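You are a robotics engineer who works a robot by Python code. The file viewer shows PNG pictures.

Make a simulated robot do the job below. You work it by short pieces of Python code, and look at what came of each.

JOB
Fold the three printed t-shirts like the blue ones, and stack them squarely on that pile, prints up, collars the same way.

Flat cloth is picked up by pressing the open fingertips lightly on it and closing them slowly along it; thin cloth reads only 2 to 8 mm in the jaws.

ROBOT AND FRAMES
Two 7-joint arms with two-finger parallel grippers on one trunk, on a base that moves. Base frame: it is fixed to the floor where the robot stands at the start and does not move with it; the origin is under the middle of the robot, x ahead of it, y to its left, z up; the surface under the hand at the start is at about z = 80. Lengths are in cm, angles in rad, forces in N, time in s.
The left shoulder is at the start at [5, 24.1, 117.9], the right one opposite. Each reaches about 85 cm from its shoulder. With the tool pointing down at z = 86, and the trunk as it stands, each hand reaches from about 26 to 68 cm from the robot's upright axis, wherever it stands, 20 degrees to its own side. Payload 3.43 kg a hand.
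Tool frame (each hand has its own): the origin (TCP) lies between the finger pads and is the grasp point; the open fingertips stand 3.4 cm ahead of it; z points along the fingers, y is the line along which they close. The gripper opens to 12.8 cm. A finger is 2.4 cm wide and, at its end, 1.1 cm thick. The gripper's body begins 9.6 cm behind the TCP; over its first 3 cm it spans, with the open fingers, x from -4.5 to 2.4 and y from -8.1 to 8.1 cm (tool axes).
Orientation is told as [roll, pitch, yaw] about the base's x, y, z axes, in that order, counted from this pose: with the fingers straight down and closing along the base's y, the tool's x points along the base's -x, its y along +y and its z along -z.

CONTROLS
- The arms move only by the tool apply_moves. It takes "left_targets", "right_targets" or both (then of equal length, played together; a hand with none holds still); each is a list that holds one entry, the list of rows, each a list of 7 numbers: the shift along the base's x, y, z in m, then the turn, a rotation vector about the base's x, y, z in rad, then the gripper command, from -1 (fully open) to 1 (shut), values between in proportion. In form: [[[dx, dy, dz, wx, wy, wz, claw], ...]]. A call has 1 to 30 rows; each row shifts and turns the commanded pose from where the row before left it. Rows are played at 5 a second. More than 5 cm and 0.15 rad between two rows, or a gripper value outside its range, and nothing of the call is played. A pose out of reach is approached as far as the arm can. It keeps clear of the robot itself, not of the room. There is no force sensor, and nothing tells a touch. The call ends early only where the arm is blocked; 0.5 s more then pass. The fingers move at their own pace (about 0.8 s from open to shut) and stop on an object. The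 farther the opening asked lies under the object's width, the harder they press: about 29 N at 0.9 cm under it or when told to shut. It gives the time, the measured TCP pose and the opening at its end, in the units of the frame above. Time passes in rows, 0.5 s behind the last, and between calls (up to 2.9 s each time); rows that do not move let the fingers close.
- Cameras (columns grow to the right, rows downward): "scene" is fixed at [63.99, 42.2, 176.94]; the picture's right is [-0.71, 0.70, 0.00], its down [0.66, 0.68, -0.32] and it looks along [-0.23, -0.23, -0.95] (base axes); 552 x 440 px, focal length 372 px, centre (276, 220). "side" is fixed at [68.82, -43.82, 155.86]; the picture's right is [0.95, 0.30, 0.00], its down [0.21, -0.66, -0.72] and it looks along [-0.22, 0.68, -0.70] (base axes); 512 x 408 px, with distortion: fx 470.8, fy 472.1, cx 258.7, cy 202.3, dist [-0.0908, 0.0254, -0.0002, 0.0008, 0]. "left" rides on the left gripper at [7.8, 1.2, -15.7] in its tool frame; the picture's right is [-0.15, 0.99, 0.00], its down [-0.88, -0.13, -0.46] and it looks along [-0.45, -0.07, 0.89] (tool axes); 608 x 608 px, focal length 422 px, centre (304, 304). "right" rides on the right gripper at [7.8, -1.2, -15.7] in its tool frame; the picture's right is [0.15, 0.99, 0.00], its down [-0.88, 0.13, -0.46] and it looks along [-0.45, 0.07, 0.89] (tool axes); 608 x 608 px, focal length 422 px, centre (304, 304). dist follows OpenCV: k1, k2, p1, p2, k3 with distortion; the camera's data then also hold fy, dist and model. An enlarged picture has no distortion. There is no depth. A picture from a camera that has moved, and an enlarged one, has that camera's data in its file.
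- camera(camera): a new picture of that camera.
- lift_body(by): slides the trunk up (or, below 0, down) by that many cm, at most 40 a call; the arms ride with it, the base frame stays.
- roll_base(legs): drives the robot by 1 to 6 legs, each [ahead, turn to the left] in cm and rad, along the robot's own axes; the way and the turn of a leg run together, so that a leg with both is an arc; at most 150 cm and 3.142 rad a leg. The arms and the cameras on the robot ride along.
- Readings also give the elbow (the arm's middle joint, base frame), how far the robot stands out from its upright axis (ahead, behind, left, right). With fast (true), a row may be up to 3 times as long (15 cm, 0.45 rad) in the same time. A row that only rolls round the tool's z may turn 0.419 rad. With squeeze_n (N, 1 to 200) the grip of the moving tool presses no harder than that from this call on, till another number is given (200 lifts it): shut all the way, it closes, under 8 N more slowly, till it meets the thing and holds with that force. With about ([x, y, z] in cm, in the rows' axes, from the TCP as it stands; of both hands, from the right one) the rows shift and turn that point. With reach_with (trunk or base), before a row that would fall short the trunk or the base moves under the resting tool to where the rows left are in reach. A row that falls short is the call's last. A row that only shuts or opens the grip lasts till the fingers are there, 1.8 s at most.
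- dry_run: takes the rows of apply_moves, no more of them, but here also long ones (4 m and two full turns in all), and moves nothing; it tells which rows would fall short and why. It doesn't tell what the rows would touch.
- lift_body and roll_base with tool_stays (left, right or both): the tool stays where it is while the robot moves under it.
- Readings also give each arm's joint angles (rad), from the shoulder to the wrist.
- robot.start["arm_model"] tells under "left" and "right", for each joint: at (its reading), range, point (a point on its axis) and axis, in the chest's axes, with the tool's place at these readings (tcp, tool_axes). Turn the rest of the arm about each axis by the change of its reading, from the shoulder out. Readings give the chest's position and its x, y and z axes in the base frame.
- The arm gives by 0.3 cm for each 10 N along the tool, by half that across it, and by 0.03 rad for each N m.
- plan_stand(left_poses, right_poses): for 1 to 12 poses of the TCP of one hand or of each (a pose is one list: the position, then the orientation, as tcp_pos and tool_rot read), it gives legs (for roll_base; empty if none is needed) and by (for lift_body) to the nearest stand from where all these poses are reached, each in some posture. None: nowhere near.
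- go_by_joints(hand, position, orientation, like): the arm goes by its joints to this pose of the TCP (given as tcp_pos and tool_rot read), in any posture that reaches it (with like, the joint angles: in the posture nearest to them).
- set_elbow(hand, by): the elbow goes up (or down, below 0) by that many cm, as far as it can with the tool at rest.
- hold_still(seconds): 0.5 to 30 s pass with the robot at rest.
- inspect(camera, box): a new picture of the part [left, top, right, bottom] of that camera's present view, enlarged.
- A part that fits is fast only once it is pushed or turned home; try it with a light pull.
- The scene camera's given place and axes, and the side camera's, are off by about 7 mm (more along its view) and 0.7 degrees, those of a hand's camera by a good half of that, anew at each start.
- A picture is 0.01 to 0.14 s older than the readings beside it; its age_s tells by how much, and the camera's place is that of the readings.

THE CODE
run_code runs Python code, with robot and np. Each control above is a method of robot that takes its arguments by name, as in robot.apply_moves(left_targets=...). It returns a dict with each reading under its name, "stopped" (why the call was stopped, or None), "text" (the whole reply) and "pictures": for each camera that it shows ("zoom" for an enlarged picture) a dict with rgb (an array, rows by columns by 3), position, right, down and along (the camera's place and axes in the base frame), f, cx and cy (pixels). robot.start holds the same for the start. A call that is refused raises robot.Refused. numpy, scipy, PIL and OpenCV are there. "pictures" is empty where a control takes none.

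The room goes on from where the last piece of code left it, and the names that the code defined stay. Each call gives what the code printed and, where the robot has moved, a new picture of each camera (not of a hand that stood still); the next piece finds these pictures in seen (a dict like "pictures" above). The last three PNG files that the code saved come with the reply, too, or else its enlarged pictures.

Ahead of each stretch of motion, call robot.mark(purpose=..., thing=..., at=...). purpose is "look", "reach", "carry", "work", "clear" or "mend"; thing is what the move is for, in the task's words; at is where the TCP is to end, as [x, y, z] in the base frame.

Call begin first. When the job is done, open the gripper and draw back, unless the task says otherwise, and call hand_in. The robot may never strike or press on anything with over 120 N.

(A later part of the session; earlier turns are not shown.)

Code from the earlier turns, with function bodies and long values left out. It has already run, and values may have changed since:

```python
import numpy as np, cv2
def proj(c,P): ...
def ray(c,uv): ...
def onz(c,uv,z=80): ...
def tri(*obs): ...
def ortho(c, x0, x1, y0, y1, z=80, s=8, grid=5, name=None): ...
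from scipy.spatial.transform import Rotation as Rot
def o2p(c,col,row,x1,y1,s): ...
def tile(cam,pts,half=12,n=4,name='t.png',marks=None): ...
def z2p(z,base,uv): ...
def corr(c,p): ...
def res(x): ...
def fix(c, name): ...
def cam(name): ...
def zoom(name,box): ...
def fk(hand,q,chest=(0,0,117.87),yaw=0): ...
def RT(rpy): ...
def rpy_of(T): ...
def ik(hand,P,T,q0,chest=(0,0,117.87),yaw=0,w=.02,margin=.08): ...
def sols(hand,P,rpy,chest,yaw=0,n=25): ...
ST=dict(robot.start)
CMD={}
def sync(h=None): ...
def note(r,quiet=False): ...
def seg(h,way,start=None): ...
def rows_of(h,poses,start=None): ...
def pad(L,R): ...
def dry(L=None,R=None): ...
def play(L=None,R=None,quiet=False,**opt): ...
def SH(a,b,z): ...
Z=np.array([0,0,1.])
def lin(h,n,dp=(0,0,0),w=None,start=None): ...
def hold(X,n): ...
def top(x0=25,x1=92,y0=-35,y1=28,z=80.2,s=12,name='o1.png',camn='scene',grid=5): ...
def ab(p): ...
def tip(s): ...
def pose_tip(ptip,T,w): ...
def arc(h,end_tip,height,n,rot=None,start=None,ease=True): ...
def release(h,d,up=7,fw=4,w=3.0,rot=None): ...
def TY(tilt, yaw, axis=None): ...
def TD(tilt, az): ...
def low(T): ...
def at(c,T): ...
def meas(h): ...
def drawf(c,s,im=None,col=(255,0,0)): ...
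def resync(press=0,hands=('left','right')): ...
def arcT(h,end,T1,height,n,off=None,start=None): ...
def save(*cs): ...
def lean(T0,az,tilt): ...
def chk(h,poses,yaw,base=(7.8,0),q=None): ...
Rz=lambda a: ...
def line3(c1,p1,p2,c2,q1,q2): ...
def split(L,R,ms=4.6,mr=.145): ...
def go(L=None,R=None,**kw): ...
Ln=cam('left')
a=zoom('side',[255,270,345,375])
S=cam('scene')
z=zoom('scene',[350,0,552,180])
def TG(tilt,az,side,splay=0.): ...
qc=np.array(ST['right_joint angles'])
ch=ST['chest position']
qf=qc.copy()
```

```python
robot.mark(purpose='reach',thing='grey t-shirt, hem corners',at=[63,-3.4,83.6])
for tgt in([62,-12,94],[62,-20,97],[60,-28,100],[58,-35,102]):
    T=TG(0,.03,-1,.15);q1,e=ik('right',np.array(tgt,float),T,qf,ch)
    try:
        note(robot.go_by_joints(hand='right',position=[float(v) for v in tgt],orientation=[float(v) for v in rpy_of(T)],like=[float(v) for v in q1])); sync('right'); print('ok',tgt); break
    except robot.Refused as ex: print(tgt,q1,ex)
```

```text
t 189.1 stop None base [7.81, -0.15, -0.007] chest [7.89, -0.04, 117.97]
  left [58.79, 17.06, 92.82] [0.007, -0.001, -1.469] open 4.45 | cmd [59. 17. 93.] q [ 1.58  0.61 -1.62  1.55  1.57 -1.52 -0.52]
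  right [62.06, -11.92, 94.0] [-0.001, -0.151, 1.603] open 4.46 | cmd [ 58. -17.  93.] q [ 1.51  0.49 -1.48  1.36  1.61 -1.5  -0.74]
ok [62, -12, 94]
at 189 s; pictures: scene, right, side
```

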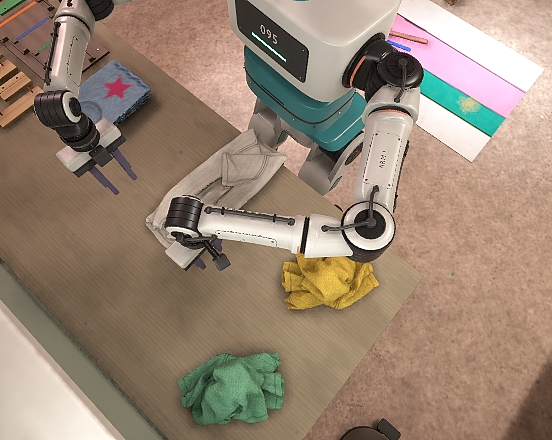

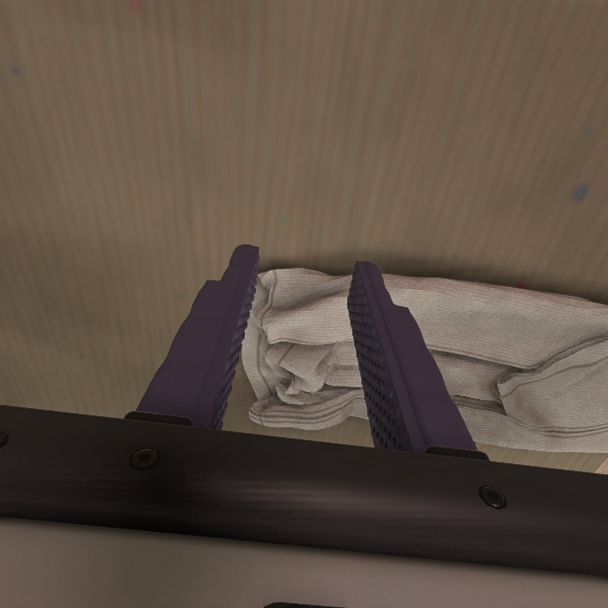

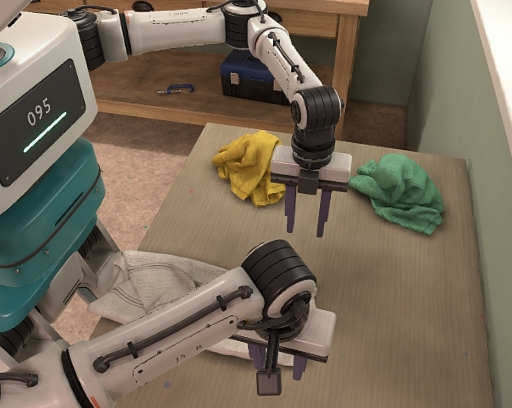

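```python
resync()
def tp(t,T): return np.array(t,float)-3.4*T[:,2]
TL=TG(-.15,.15,1,.13);TR=TG(-.15,.03,-1,.13)
L=seg('left',[(6,tp([61.6,9.7,85],TL),TL,4.3),(3,tp([61.6,9.6,81.6],TL),None,None)])
R=seg('right',[(6,tp([63.2,-3.6,85],TR),TR,4.3),(3,tp([63.2,-3.5,81.6],TR),None,None)])
go(L,R)
print(tip(meas('left')),tip(meas('right')))
save(zoom('left',[170,150,450,430]),zoom('right',[170,150,450,430]))
```

```text
left n 9 max step 2.07 0.035
right n 9 max step 2.29 0.025
every row is in reach
t 191.5 stop None base [7.81, -0.15, -0.007] chest [7.88, -0.05, 117.97]
  left [62.21, 10.0, 85.0] [-0.157, -0.131, -1.404] open 4.38 | cmd [62.03 10.11 84.93] q [ 1.38  0.34 -1.57  1.08  1.65 -1.44 -0.69]
  right [63.73, -3.95, 84.89] [0.149, -0.123, 1.581] open 4.4 | cmd [63.72 -3.93 84.93] q [ 1.37  0.08 -1.51  0.79  1.59 -1.5  -0.9 ]
[61.76  9.48 81.67] [63.22 -3.54 81.55]
at 192 s; pictures: scene, right, left, side, p0.png, p1.png
```

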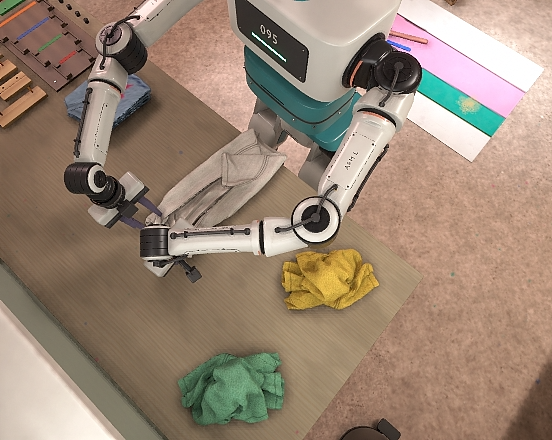

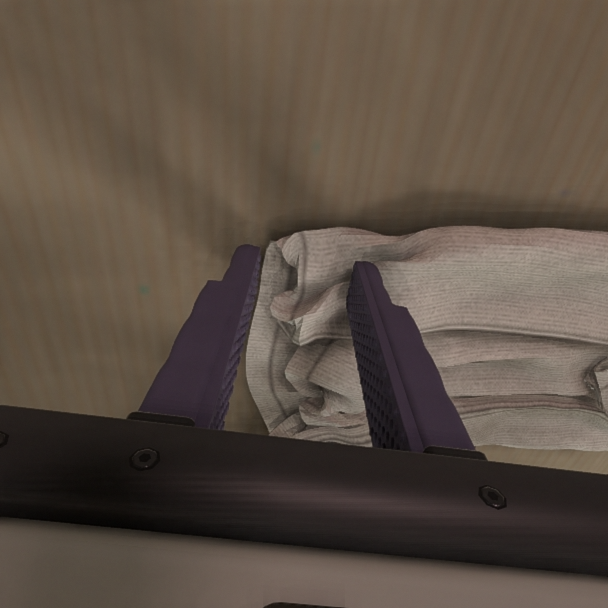

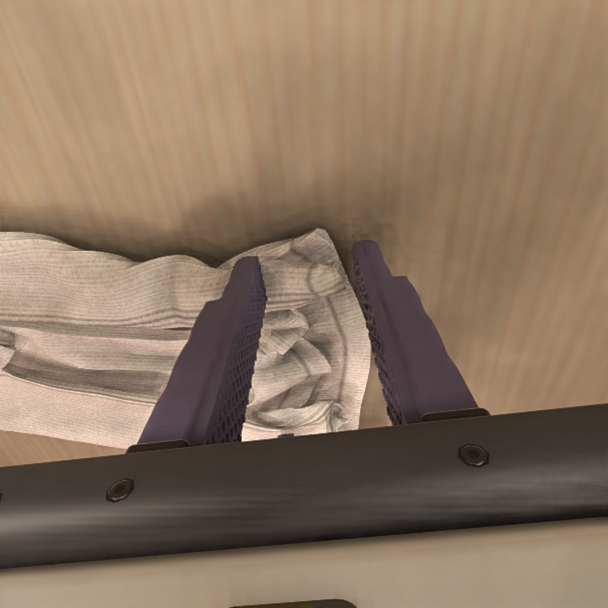

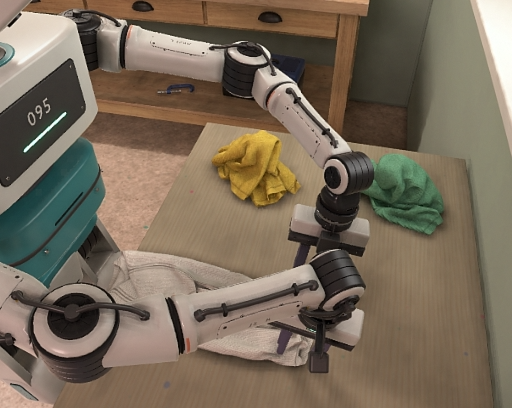

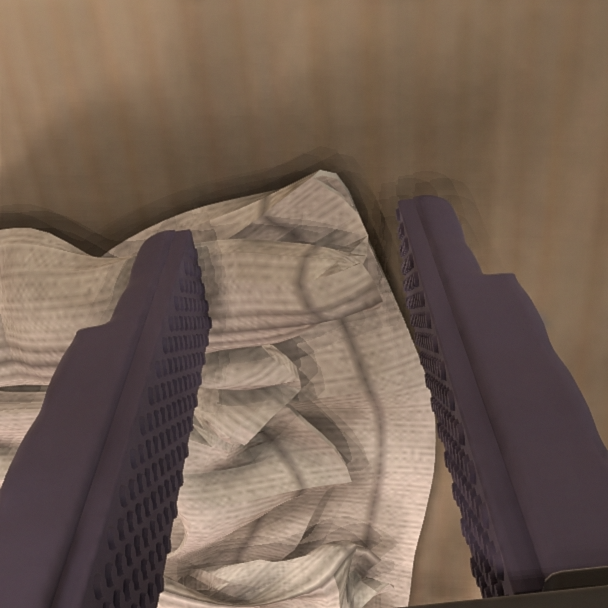

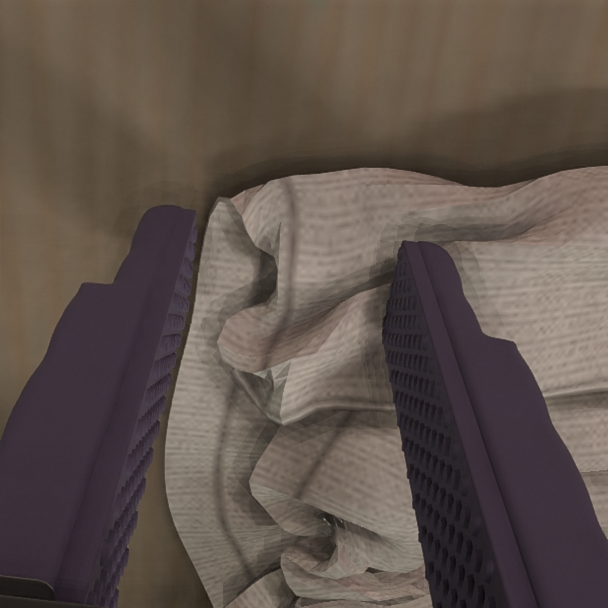

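```python
resync()
def pinch(h,dz,shift,n=7,dz2=0):
    X=lin(h,2,[0,0,dz]); X+=lin(h,n,np.array(shift)+[0,0,dz2],0,start=X[-1]); return hold(X,2)
L=pinch('left',80.45-tip(meas('left'))[2],[-1.8,-.25,0]);R=pinch('right',80.45-tip(meas('right'))[2],[-1.8,-.05,0])
play(L,R)
print(tip(meas('left')),tip(meas('right')))
save(zoom('left',[170,150,450,430]),zoom('right',[170,150,450,430]))
```

```text
t 193.9 stop None base [7.81, -0.15, -0.007] chest [7.86, 0.07, 117.93]
  left [60.37, 9.79, 83.74] [-0.15, -0.131, -1.406] open 0.67 | cmd [60.41  9.75 83.78] q [ 1.37  0.38 -1.6   1.19  1.63 -1.39 -0.63]
  right [61.86, -4.08, 84.08] [0.153, -0.13, 1.583] open 0.37 | cmd [61.93 -4.   83.79] q [ 1.36  0.14 -1.56  0.92  1.61 -1.46 -0.83]
[59.94  9.27 80.41] [61.34 -3.65 80.75]
at 194 s; pictures: scene, right, left, side, p0.png, p1.png
```

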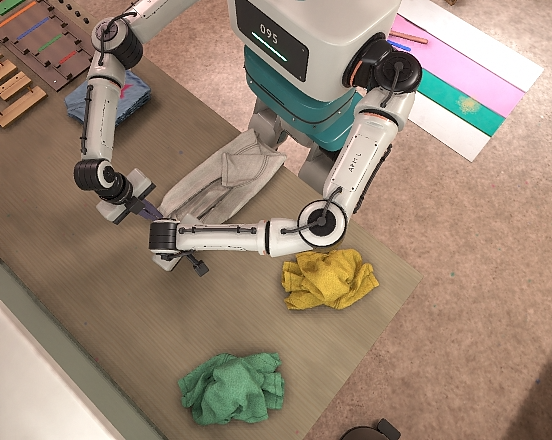

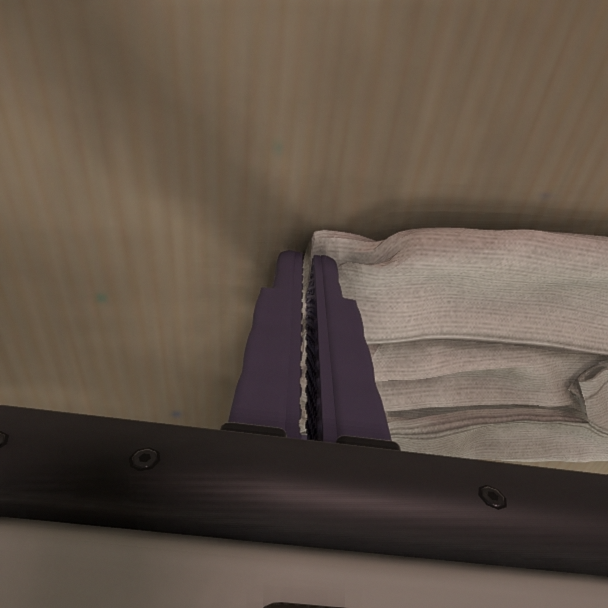

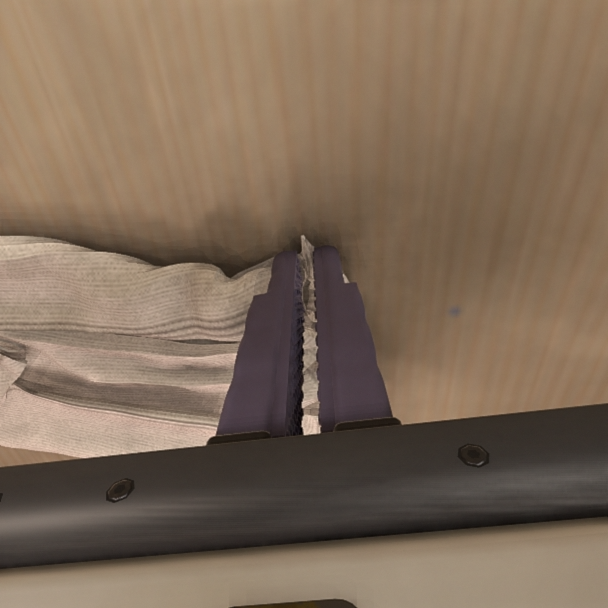

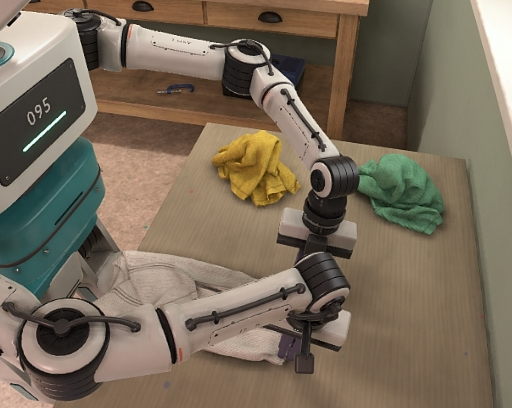

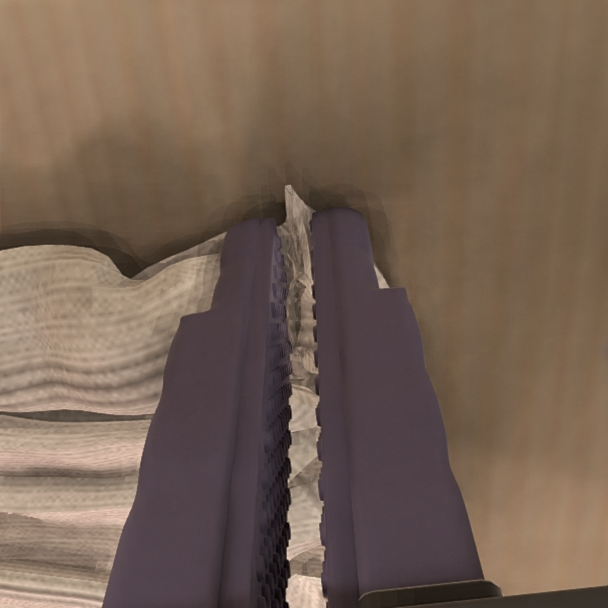

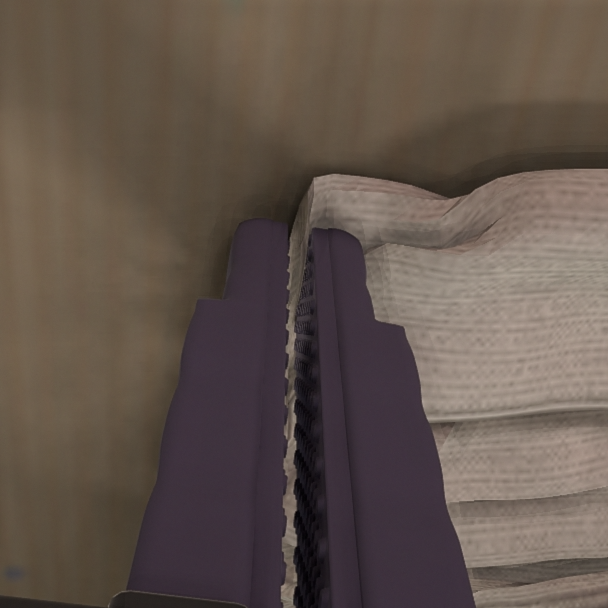

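```python
resync(.1)
robot.mark(purpose='work',thing='grey t-shirt, fold hem to collar',at=[25,1,86])
TL=TG(.45,.06,1,.15);TR=TG(.45,.04,-1,.15)
L=seg('left',[(4,tp([58.6,9.1,85.5],TG(.1,.1,1,.14)),TG(.1,.1,1,.14),None),(6,tp([53.2,8.6,92],TL),TL,None)])
R=seg('right',[(4,tp([59.8,-3.9,85.6],TG(.1,.04,-1,.14)),TG(.1,.04,-1,.14),None),(6,tp([54.2,-4.5,92.3],TR),TR,None)])
go(L,R)
save(zoom('side',[160,200,340,380]),zoom('scene',[130,130,290,280]))
```

```text
left n 10 max step 1.64 0.063
right n 10 max step 1.7 0.063
every row is in reach
t 196.6 stop None base [7.81, -0.15, -0.007] chest [7.93, -0.03, 117.88]
  left [51.65, 9.02, 95.2] [0.448, -0.134, -1.571] open 0.33 | cmd [51.71  9.02 95.03] q [ 1.59  0.67 -1.65  2.2   1.09 -1.38  0.05]
  right [52.67, -5.1, 95.34] [-0.449, -0.135, 1.671] open 0.37 | cmd [52.76 -5.07 95.33] q [ 1.54  0.56 -1.59  2.11  1.09 -1.38 -0.04]
at 197 s; pictures: scene, right, left, side, p0.png, p1.png
```

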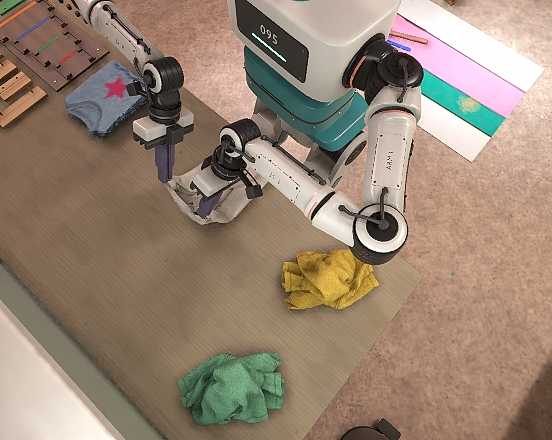

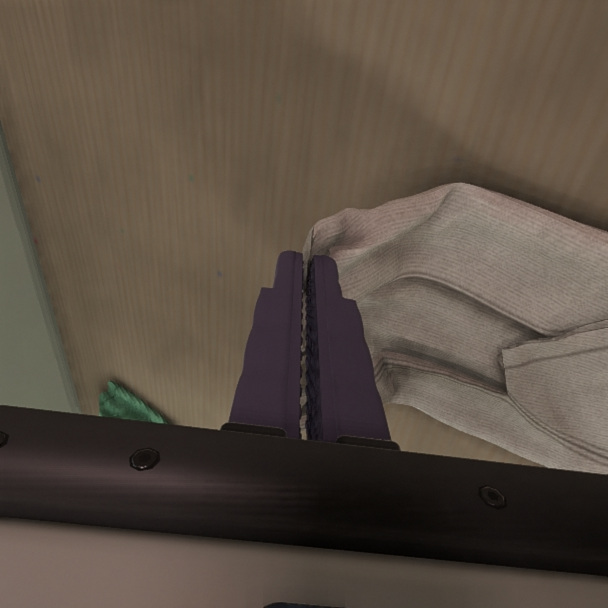

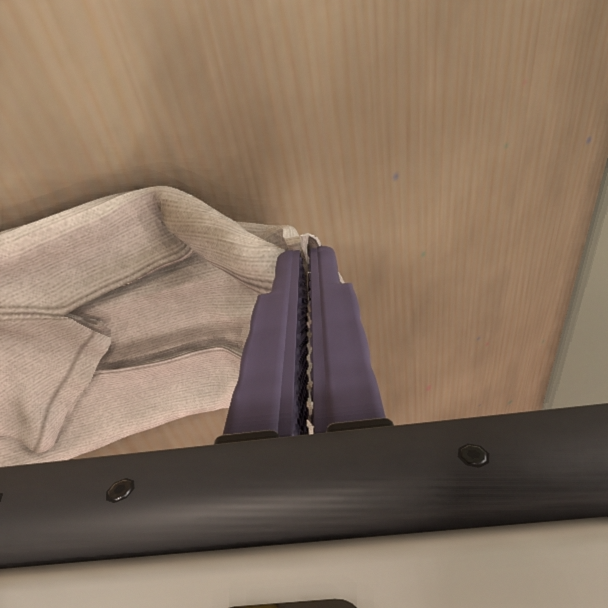

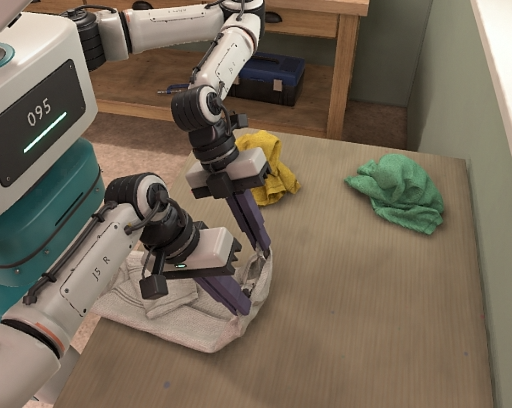

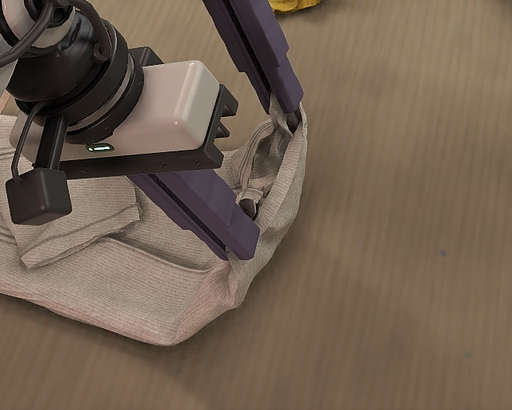

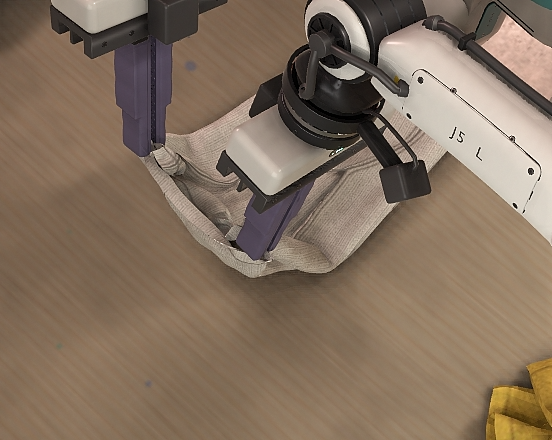

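```python
note(robot.roll_base(legs=[[-12,0]],tool_stays='both'))
note(robot.roll_base(legs=[[-19.5,0]])); resync()
print(tip(meas('left')),tip(meas('right')))
save(zoom('side',[60,200,260,380]),zoom('scene',[160,110,300,250]))
```

```text
t 199.8 stop None base [-4.06, 0.09, 0.003] chest [-4.1, -0.15, 118.21]
  left [51.64, 9.07, 95.22] [0.448, -0.132, -1.571] open 0.33 | cmd [51.71  9.02 95.03] q [ 1.57  0.56 -1.62  1.74  1.17 -1.24 -0.28]
  right [52.68, -5.02, 95.21] [-0.457, -0.131, 1.673] open 0.37 | cmd [52.76 -5.07 95.33] q [ 1.52  0.46 -1.56  1.65  1.16 -1.24 -0.39]
t 201.8 stop None base [-23.77, 0.33, 0.001] chest [-23.54, -0.05, 118.11]
  left [32.29, 9.08, 95.24] [0.45, -0.133, -1.57] open 0.32 | cmd [51.71  9.02 95.03] q [ 1.57  0.56 -1.62  1.74  1.17 -1.24 -0.28]
  right [33.08, -5.11, 95.32] [-0.457, -0.131, 1.671] open 0.37 | cmd [52.76 -5.07 95.33] q [ 1.52  0.46 -1.56  1.65  1.16 -1.24 -0.39]
[33.77  8.68 92.21] [34.53 -4.56 92.3 ]
at 202 s; pictures: scene, right, left, side, p0.png, p1.png
```

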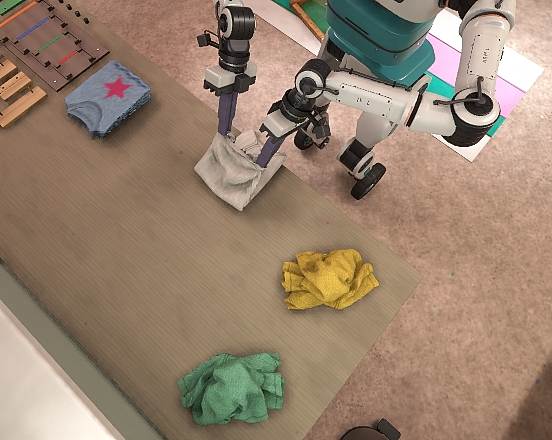

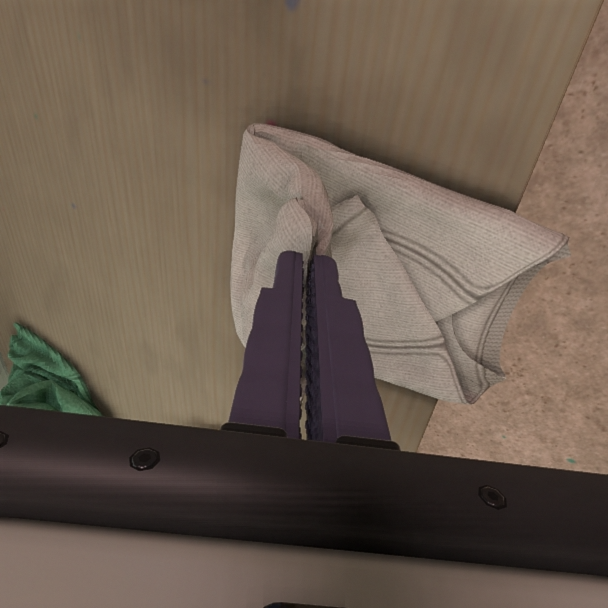

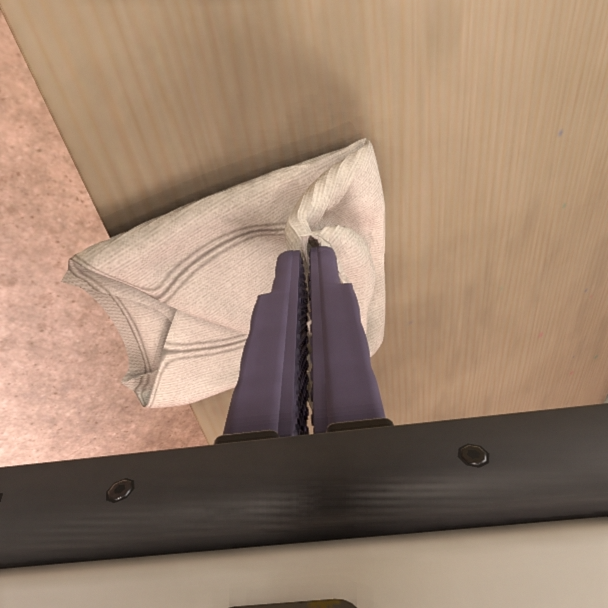

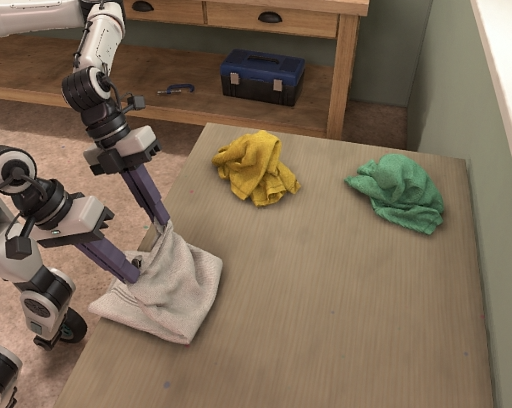

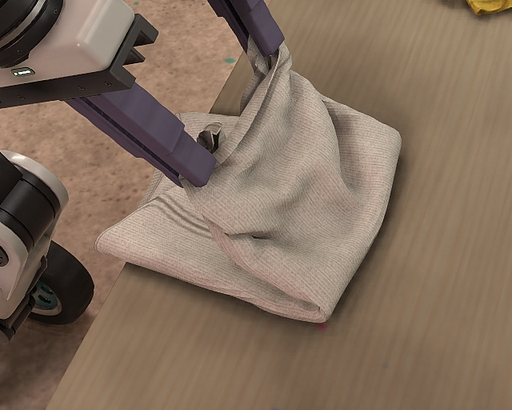

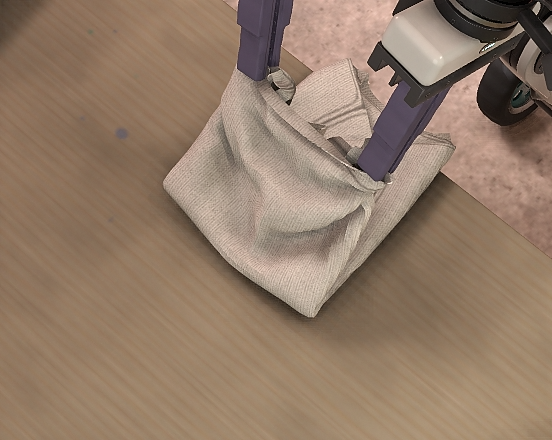

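```python
TL=TG(1.4,.05,1,.22);TR=TG(1.4,.05,-1,.22)
L=arcT('left',[25.3,7.1,83.2],TL,1.0,13,off=[0,0,3.4]);R=arcT('right',[26.0,-5.6,83.2],TR,1.0,13,off=[0,0,3.4])
go(L,R)
print(tip(meas('left')),tip(meas('right')))
top(x0=12,x1=55,y0=-20,y1=22,s=18,z=82);save(zoom('side',[60,230,240,370]))
```

```text
left n 13 max step 1.54 0.074
right n 13 max step 1.55 0.073
every row is in reach
t 205.1 stop None base [-23.82, 0.33, 0.001] chest [-23.63, -0.09, 118.29]
  left [21.92, 7.62, 83.68] [1.4, -0.037, -1.739] open 0.29 | cmd [22.    7.68 83.76] q [ 0.99  0.5  -2.12  1.95 -0.7  -1.56  0.5 ]
  right [22.77, -6.56, 83.59] [-1.403, -0.037, 1.841] open 0.37 | cmd [22.77 -6.5  83.76] q [ 0.91  0.58 -1.99  1.94 -0.79 -1.35  0.43]
[25.22  7.04 83.1 ] [26.   -5.64 83.02]
at 205 s; pictures: scene, right, left, side, o1.png, p0.png
```

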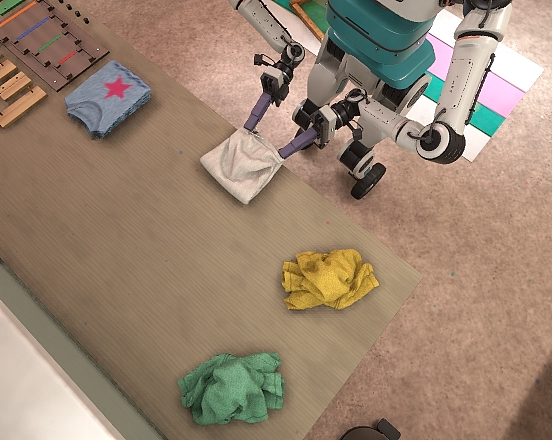

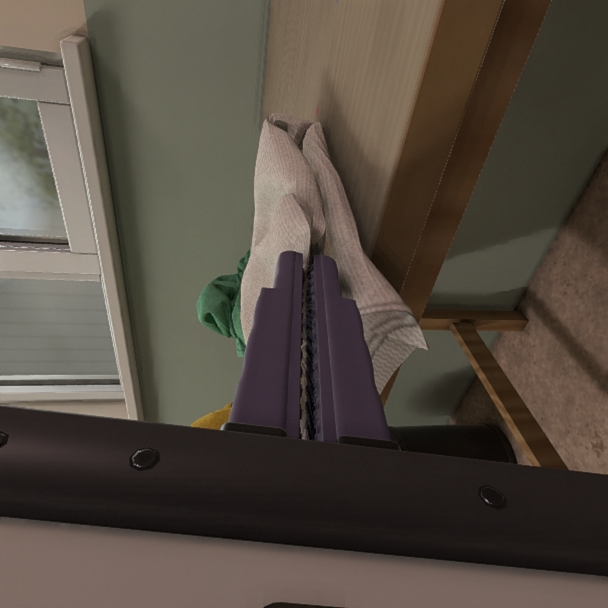

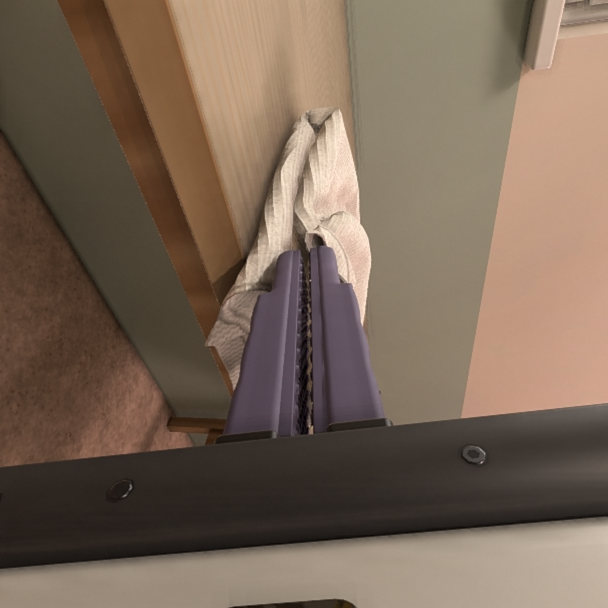

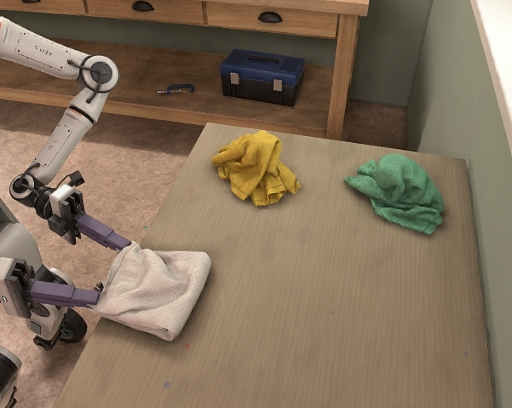

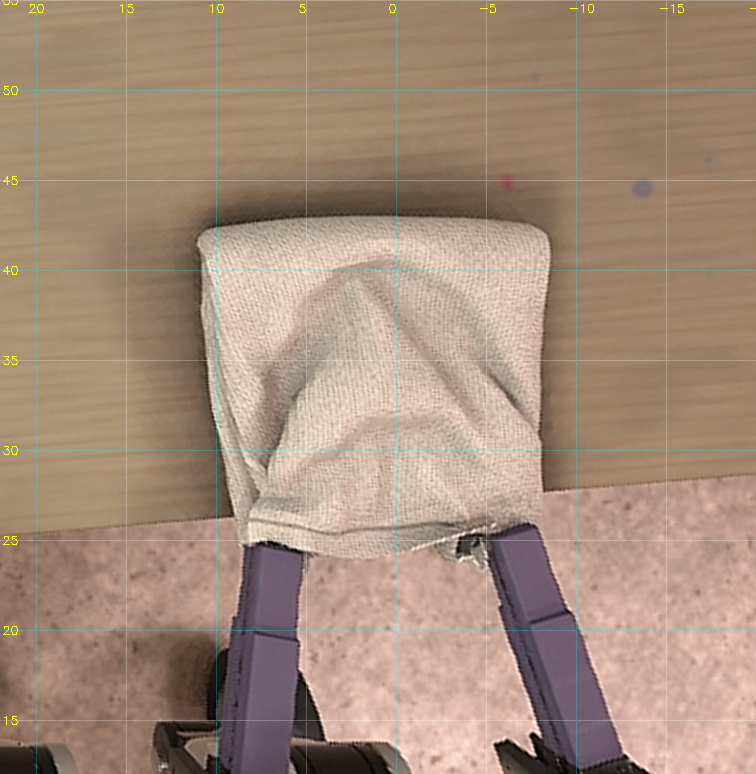

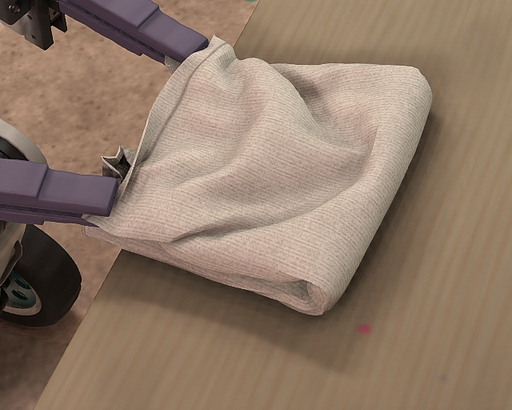

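```python
resync()
L=lin('left',5,[-2.2,.3,-.5]);R=lin('right',5,[-2.4,-.2,-.5])
go(L,R)
top(x0=12,x1=55,y0=-20,y1=22,s=18,z=82);c=zoom('right',[200,90,480,400]);d=zoom('left',[150,90,420,400]);save(c,d)
```

```text
left n 5 max step 0.46 0.0
right n 5 max step 0.49 0.0
every row is in reach
t 206.6 stop None base [-23.82, 0.33, 0.001] chest [-23.69, -0.02, 118.14]
  left [19.71, 7.89, 83.02] [1.4, -0.037, -1.739] open 0.29 | cmd [19.72  7.92 83.18] q [ 0.97  0.5  -2.16  1.99 -0.73 -1.62  0.5 ]
  right [20.48, -6.86, 83.18] [-1.401, -0.035, 1.84] open 0.37 | cmd [20.37 -6.76 83.09] q [ 0.89  0.59 -2.03  1.98 -0.82 -1.41  0.43]
at 207 s; pictures: scene, right, left, side, o1.png, p0.png, p1.png
```

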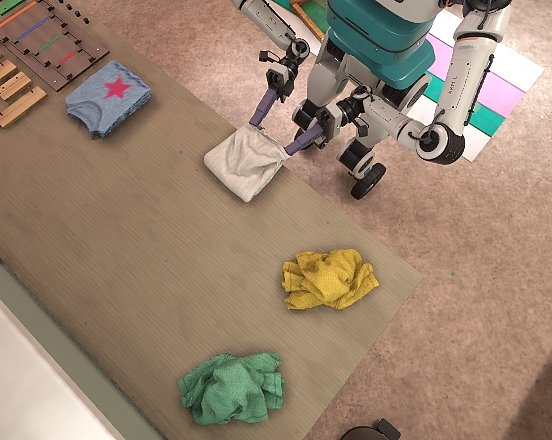

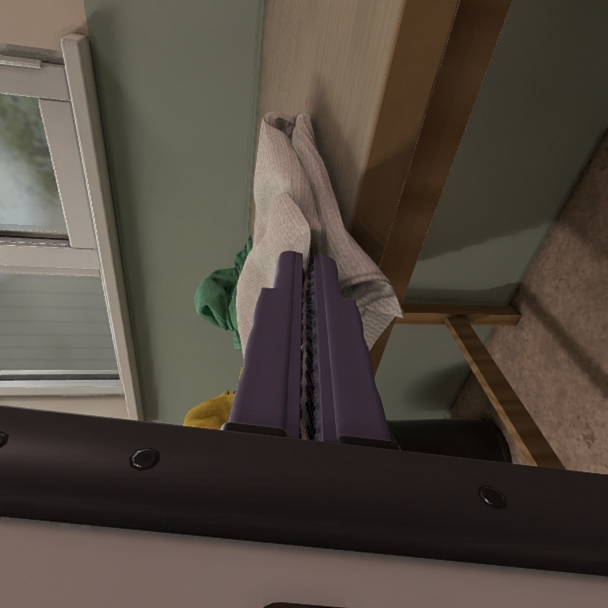

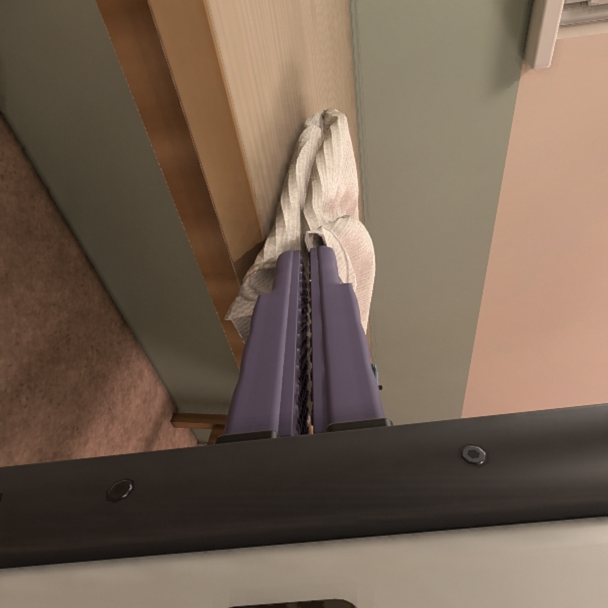

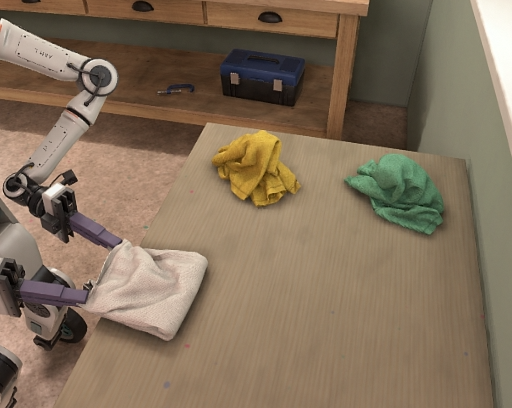

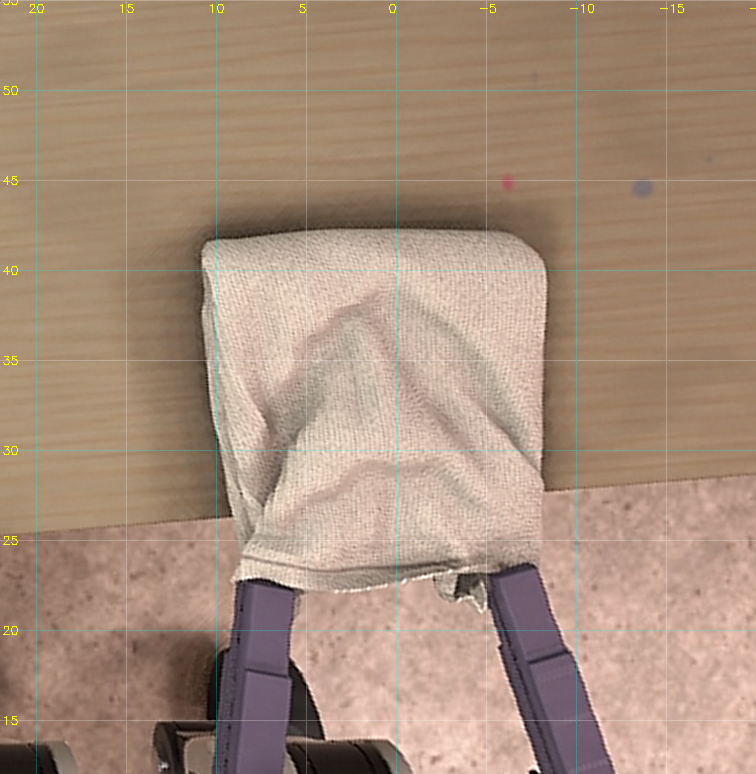

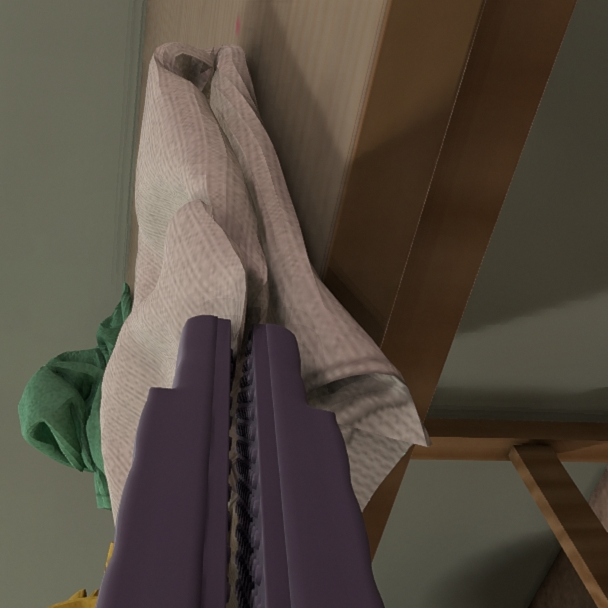

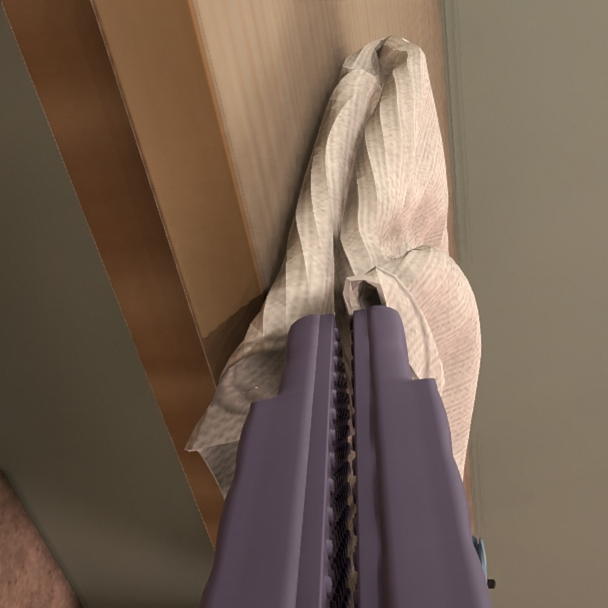

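```python
def ony(c,uv,y):
    o,d=ray(c,uv); return (o+d*(y-o[1])/d[1]).round(1)
print('R tip',[ony(c,(428,444),y) for y in(-4,-5,-6)],'R shoulder',[ony(c,(400,378),y) for y in(-6,-7)])
print('L tip',[ony(d,(187,450),y) for y in(5,6,7)],'L shoulder',[ony(d,(222,388),y) for y in(7,8)])
print('edge R',onz(c,(327,270),80).round(1),onz(c,(390,0),80).round(1),'edge L',onz(d,(265,290),80).round(1),onz(d,(187,0),80).round(1))
s=zoom('scene',[240,100,340,220]);print(ortho(cam('scene'),20,32,-30,30,z=80,s=14,grid=2,name='o1.png').shape)
a=zoom('side',[60,230,150,330]);save(a)
```

```text
R tip [array([23.2, -4. , 77.1]), array([22.2, -5. , 77.8]), array([21.1, -6. , 78.5])] R shoulder [array([23.5, -6. , 78.5]), array([22.3, -7. , 79.1])]
L tip [array([22.8,  5. , 78.1]), array([21.5,  6. , 78.7]), array([20.3,  7. , 79.3])] L shoulder [array([22.7,  7. , 79.5]), array([21.3,  8. , 80.1])]
edge R [26.5 -7.1 80. ] [ 27.1 -13.6  80. ] edge L [26.1  7.8 80. ] [25.1 15.3 80. ]
(168, 840, 3)
at 207 s; pictures: o1.png, p0.png
```

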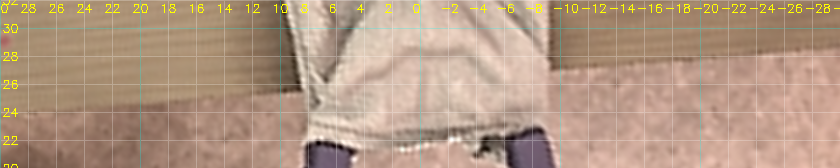

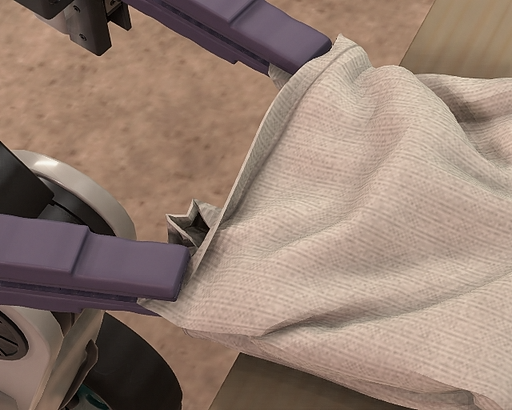

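```python
resync()
robot.mark(purpose='reach',thing='folded grey t-shirt, both shoulders',at=[21.4,7.3,80.4])
TL=TG(1.55,.07,1,.2);TR=TG(1.55,.07,-1,.2)
tl=tip(CMD['left']);tr=tip(CMD['right'])
L=seg('left',[(2,CMD['left']['p']+[0,0,.3],None,2.0),(1,None,None,None),(4,tp([18.7,7.6,82.6],TL),TL,3.5),(4,tp([18.5,7.4,80.4],TL),None,8.5),(5,tp([24.6,6.6,80.4],TL),None,None)])
R=seg('right',[(2,CMD['right']['p']+[0,0,.3],None,2.0),(1,None,None,None),(4,tp([19.0,-6.8,82.6],TR),TR,3.5),(4,tp([19,-6.8,80.2],TR),None,8.5),(5,tp([25.4,-5.5,80.2],TR),None,None)])
go(L,R)
print(tip(meas('left')),tip(meas('right')))
top(x0=12,x1=55,y0=-20,y1=22,s=18,z=82);save(zoom('side',[50,220,170,340]))
```

```text
left n 16 max step 1.88 0.04
right n 16 max step 1.98 0.038
every row is in reach
t 210.7 stop None base [-23.82, 0.33, 0.001] chest [-23.7, -0.0, 118.1]
  left [21.3, 7.08, 80.58] [1.556, -0.006, -1.697] open 8.47 | cmd [21.23  7.04 80.47] q [ 0.73  0.45 -1.97  1.71 -0.98 -1.56  0.48]
  right [22.19, -6.3, 80.4] [-1.554, -0.009, 1.837] open 8.45 | cmd [22.12 -6.41 80.27] q [ 0.82  0.48 -2.06  1.71 -1.   -1.44  0.57]
[24.67  6.65 80.53] [25.47 -5.41 80.34]
at 211 s; pictures: scene, right, left, side, o1.png, p0.png
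```

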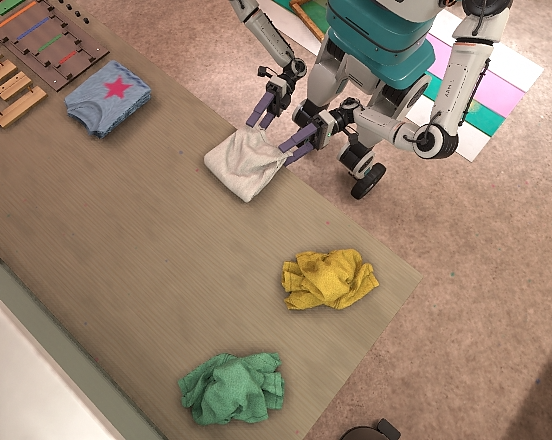

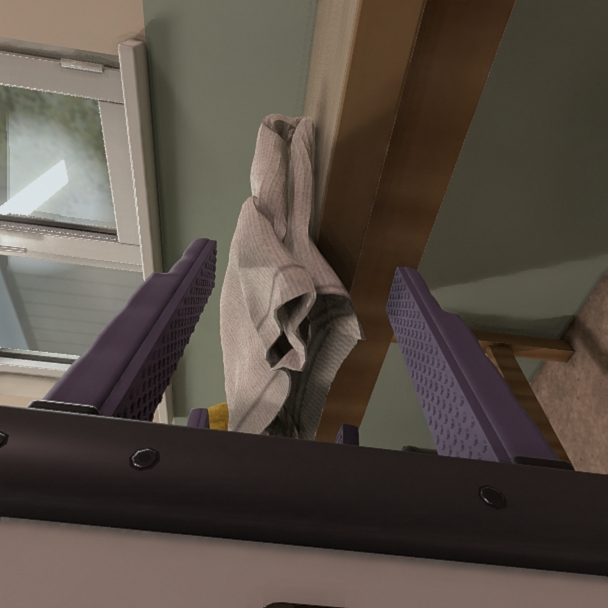

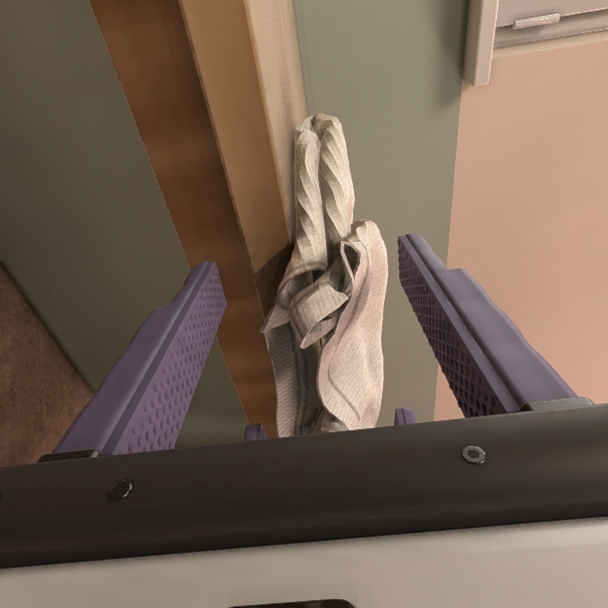

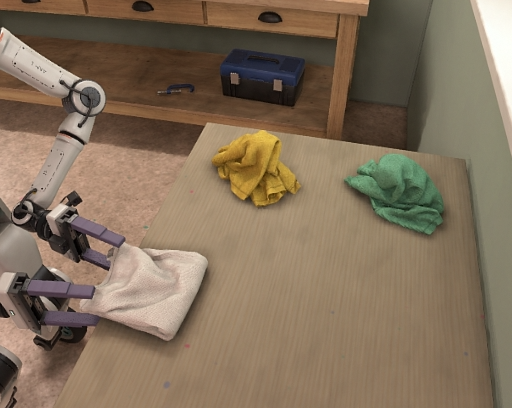

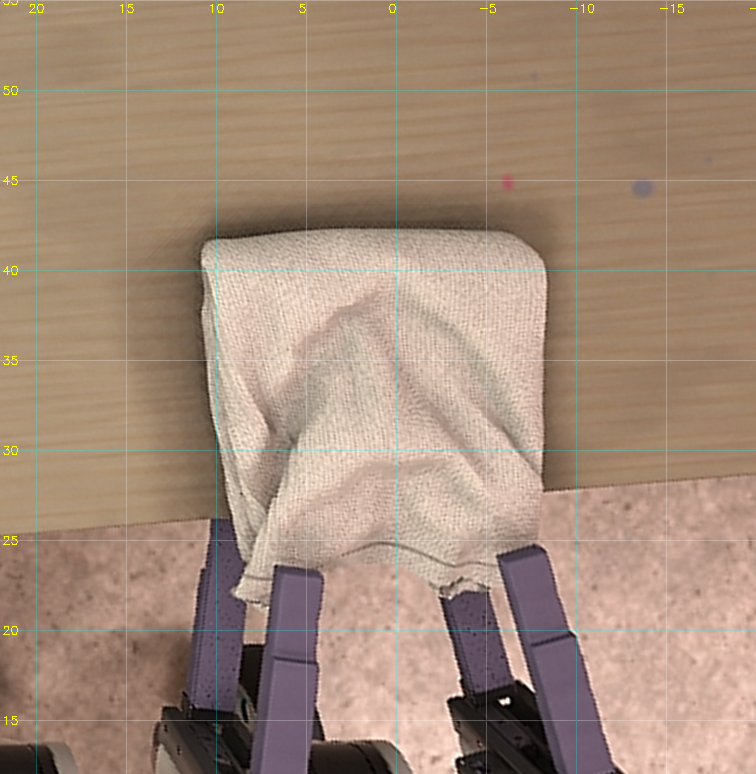

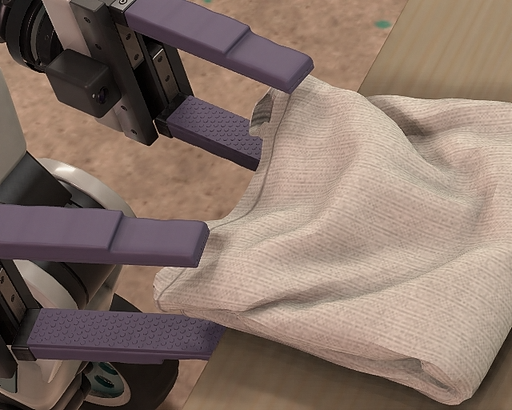

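```python
resync()
L=hold(lin('left',8,[0,.5,.4],0),2);R=hold(lin('right',8,[0,-.3,.5],0),2)
play(L,R)
if min(ST['left_opening'],ST['right_opening'])>.35:
    robot.mark(purpose='carry',thing='folded grey t-shirt',at=[57,-42,90])
    tl=tip(CMD['left']);tr=tip(CMD['right']);d=np.array([np.cos(.07),np.sin(.07),0])
    way=lambda t,s:[(5,tp(t+Z*7+d*1.5,TG(1.2,.07,s,.2)),TG(1.2,.07,s,.2),None),(6,tp(t+Z*18+d*9,TG(.6,.07,s,.18)),TG(.6,.07,s,.18),None),(6,tp(t+Z*28+d*10,TG(.15,.07,s,.16)),TG(.15,.07,s,.16),None)]
    go(seg('left',way(tl,1)),seg('right',way(tr,-1)))
save(zoom('side',[40,110,240,330]),zoom('scene',[160,90,320,250]))
```

```text
t 233.7 stop None base [-23.82, 0.33, 0.001] chest [-23.7, -0.01, 118.09]
  left [21.27, 7.51, 80.87] [1.556, -0.006, -1.697] open 0.91 | cmd [21.3   7.58 80.98] q [ 0.74  0.47 -1.97  1.74 -0.98 -1.56  0.48]
  right [22.15, -6.65, 80.73] [-1.554, -0.009, 1.837] open 0.91 | cmd [22.19 -6.6  80.9 ] q [ 0.82  0.5  -2.06  1.73 -1.   -1.44  0.57]
left n 17 max step 2.87 0.1
right n 17 max step 2.87 0.1
every row is in reach
t 238.1 stop None base [-23.82, 0.33, 0.001] chest [-23.6, 0.02, 118.27]
  left [34.2, 8.35, 112.24] [0.153, -0.165, -1.529] open 0.64 | cmd [ 34.11   8.36 112.25] q [ 1.67  0.29 -1.14  1.15  1.45 -1.81 -0.66]
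  right [34.9, -5.63, 111.85] [-0.155, -0.162, 1.674] open 0.6 | cmd [ 34.98  -5.58 112.16] q [ 1.81  0.24 -1.41  1.03  1.68 -1.66 -0.82]
at 238 s; pictures: scene, right, left, side, p0.png, p1.png
```

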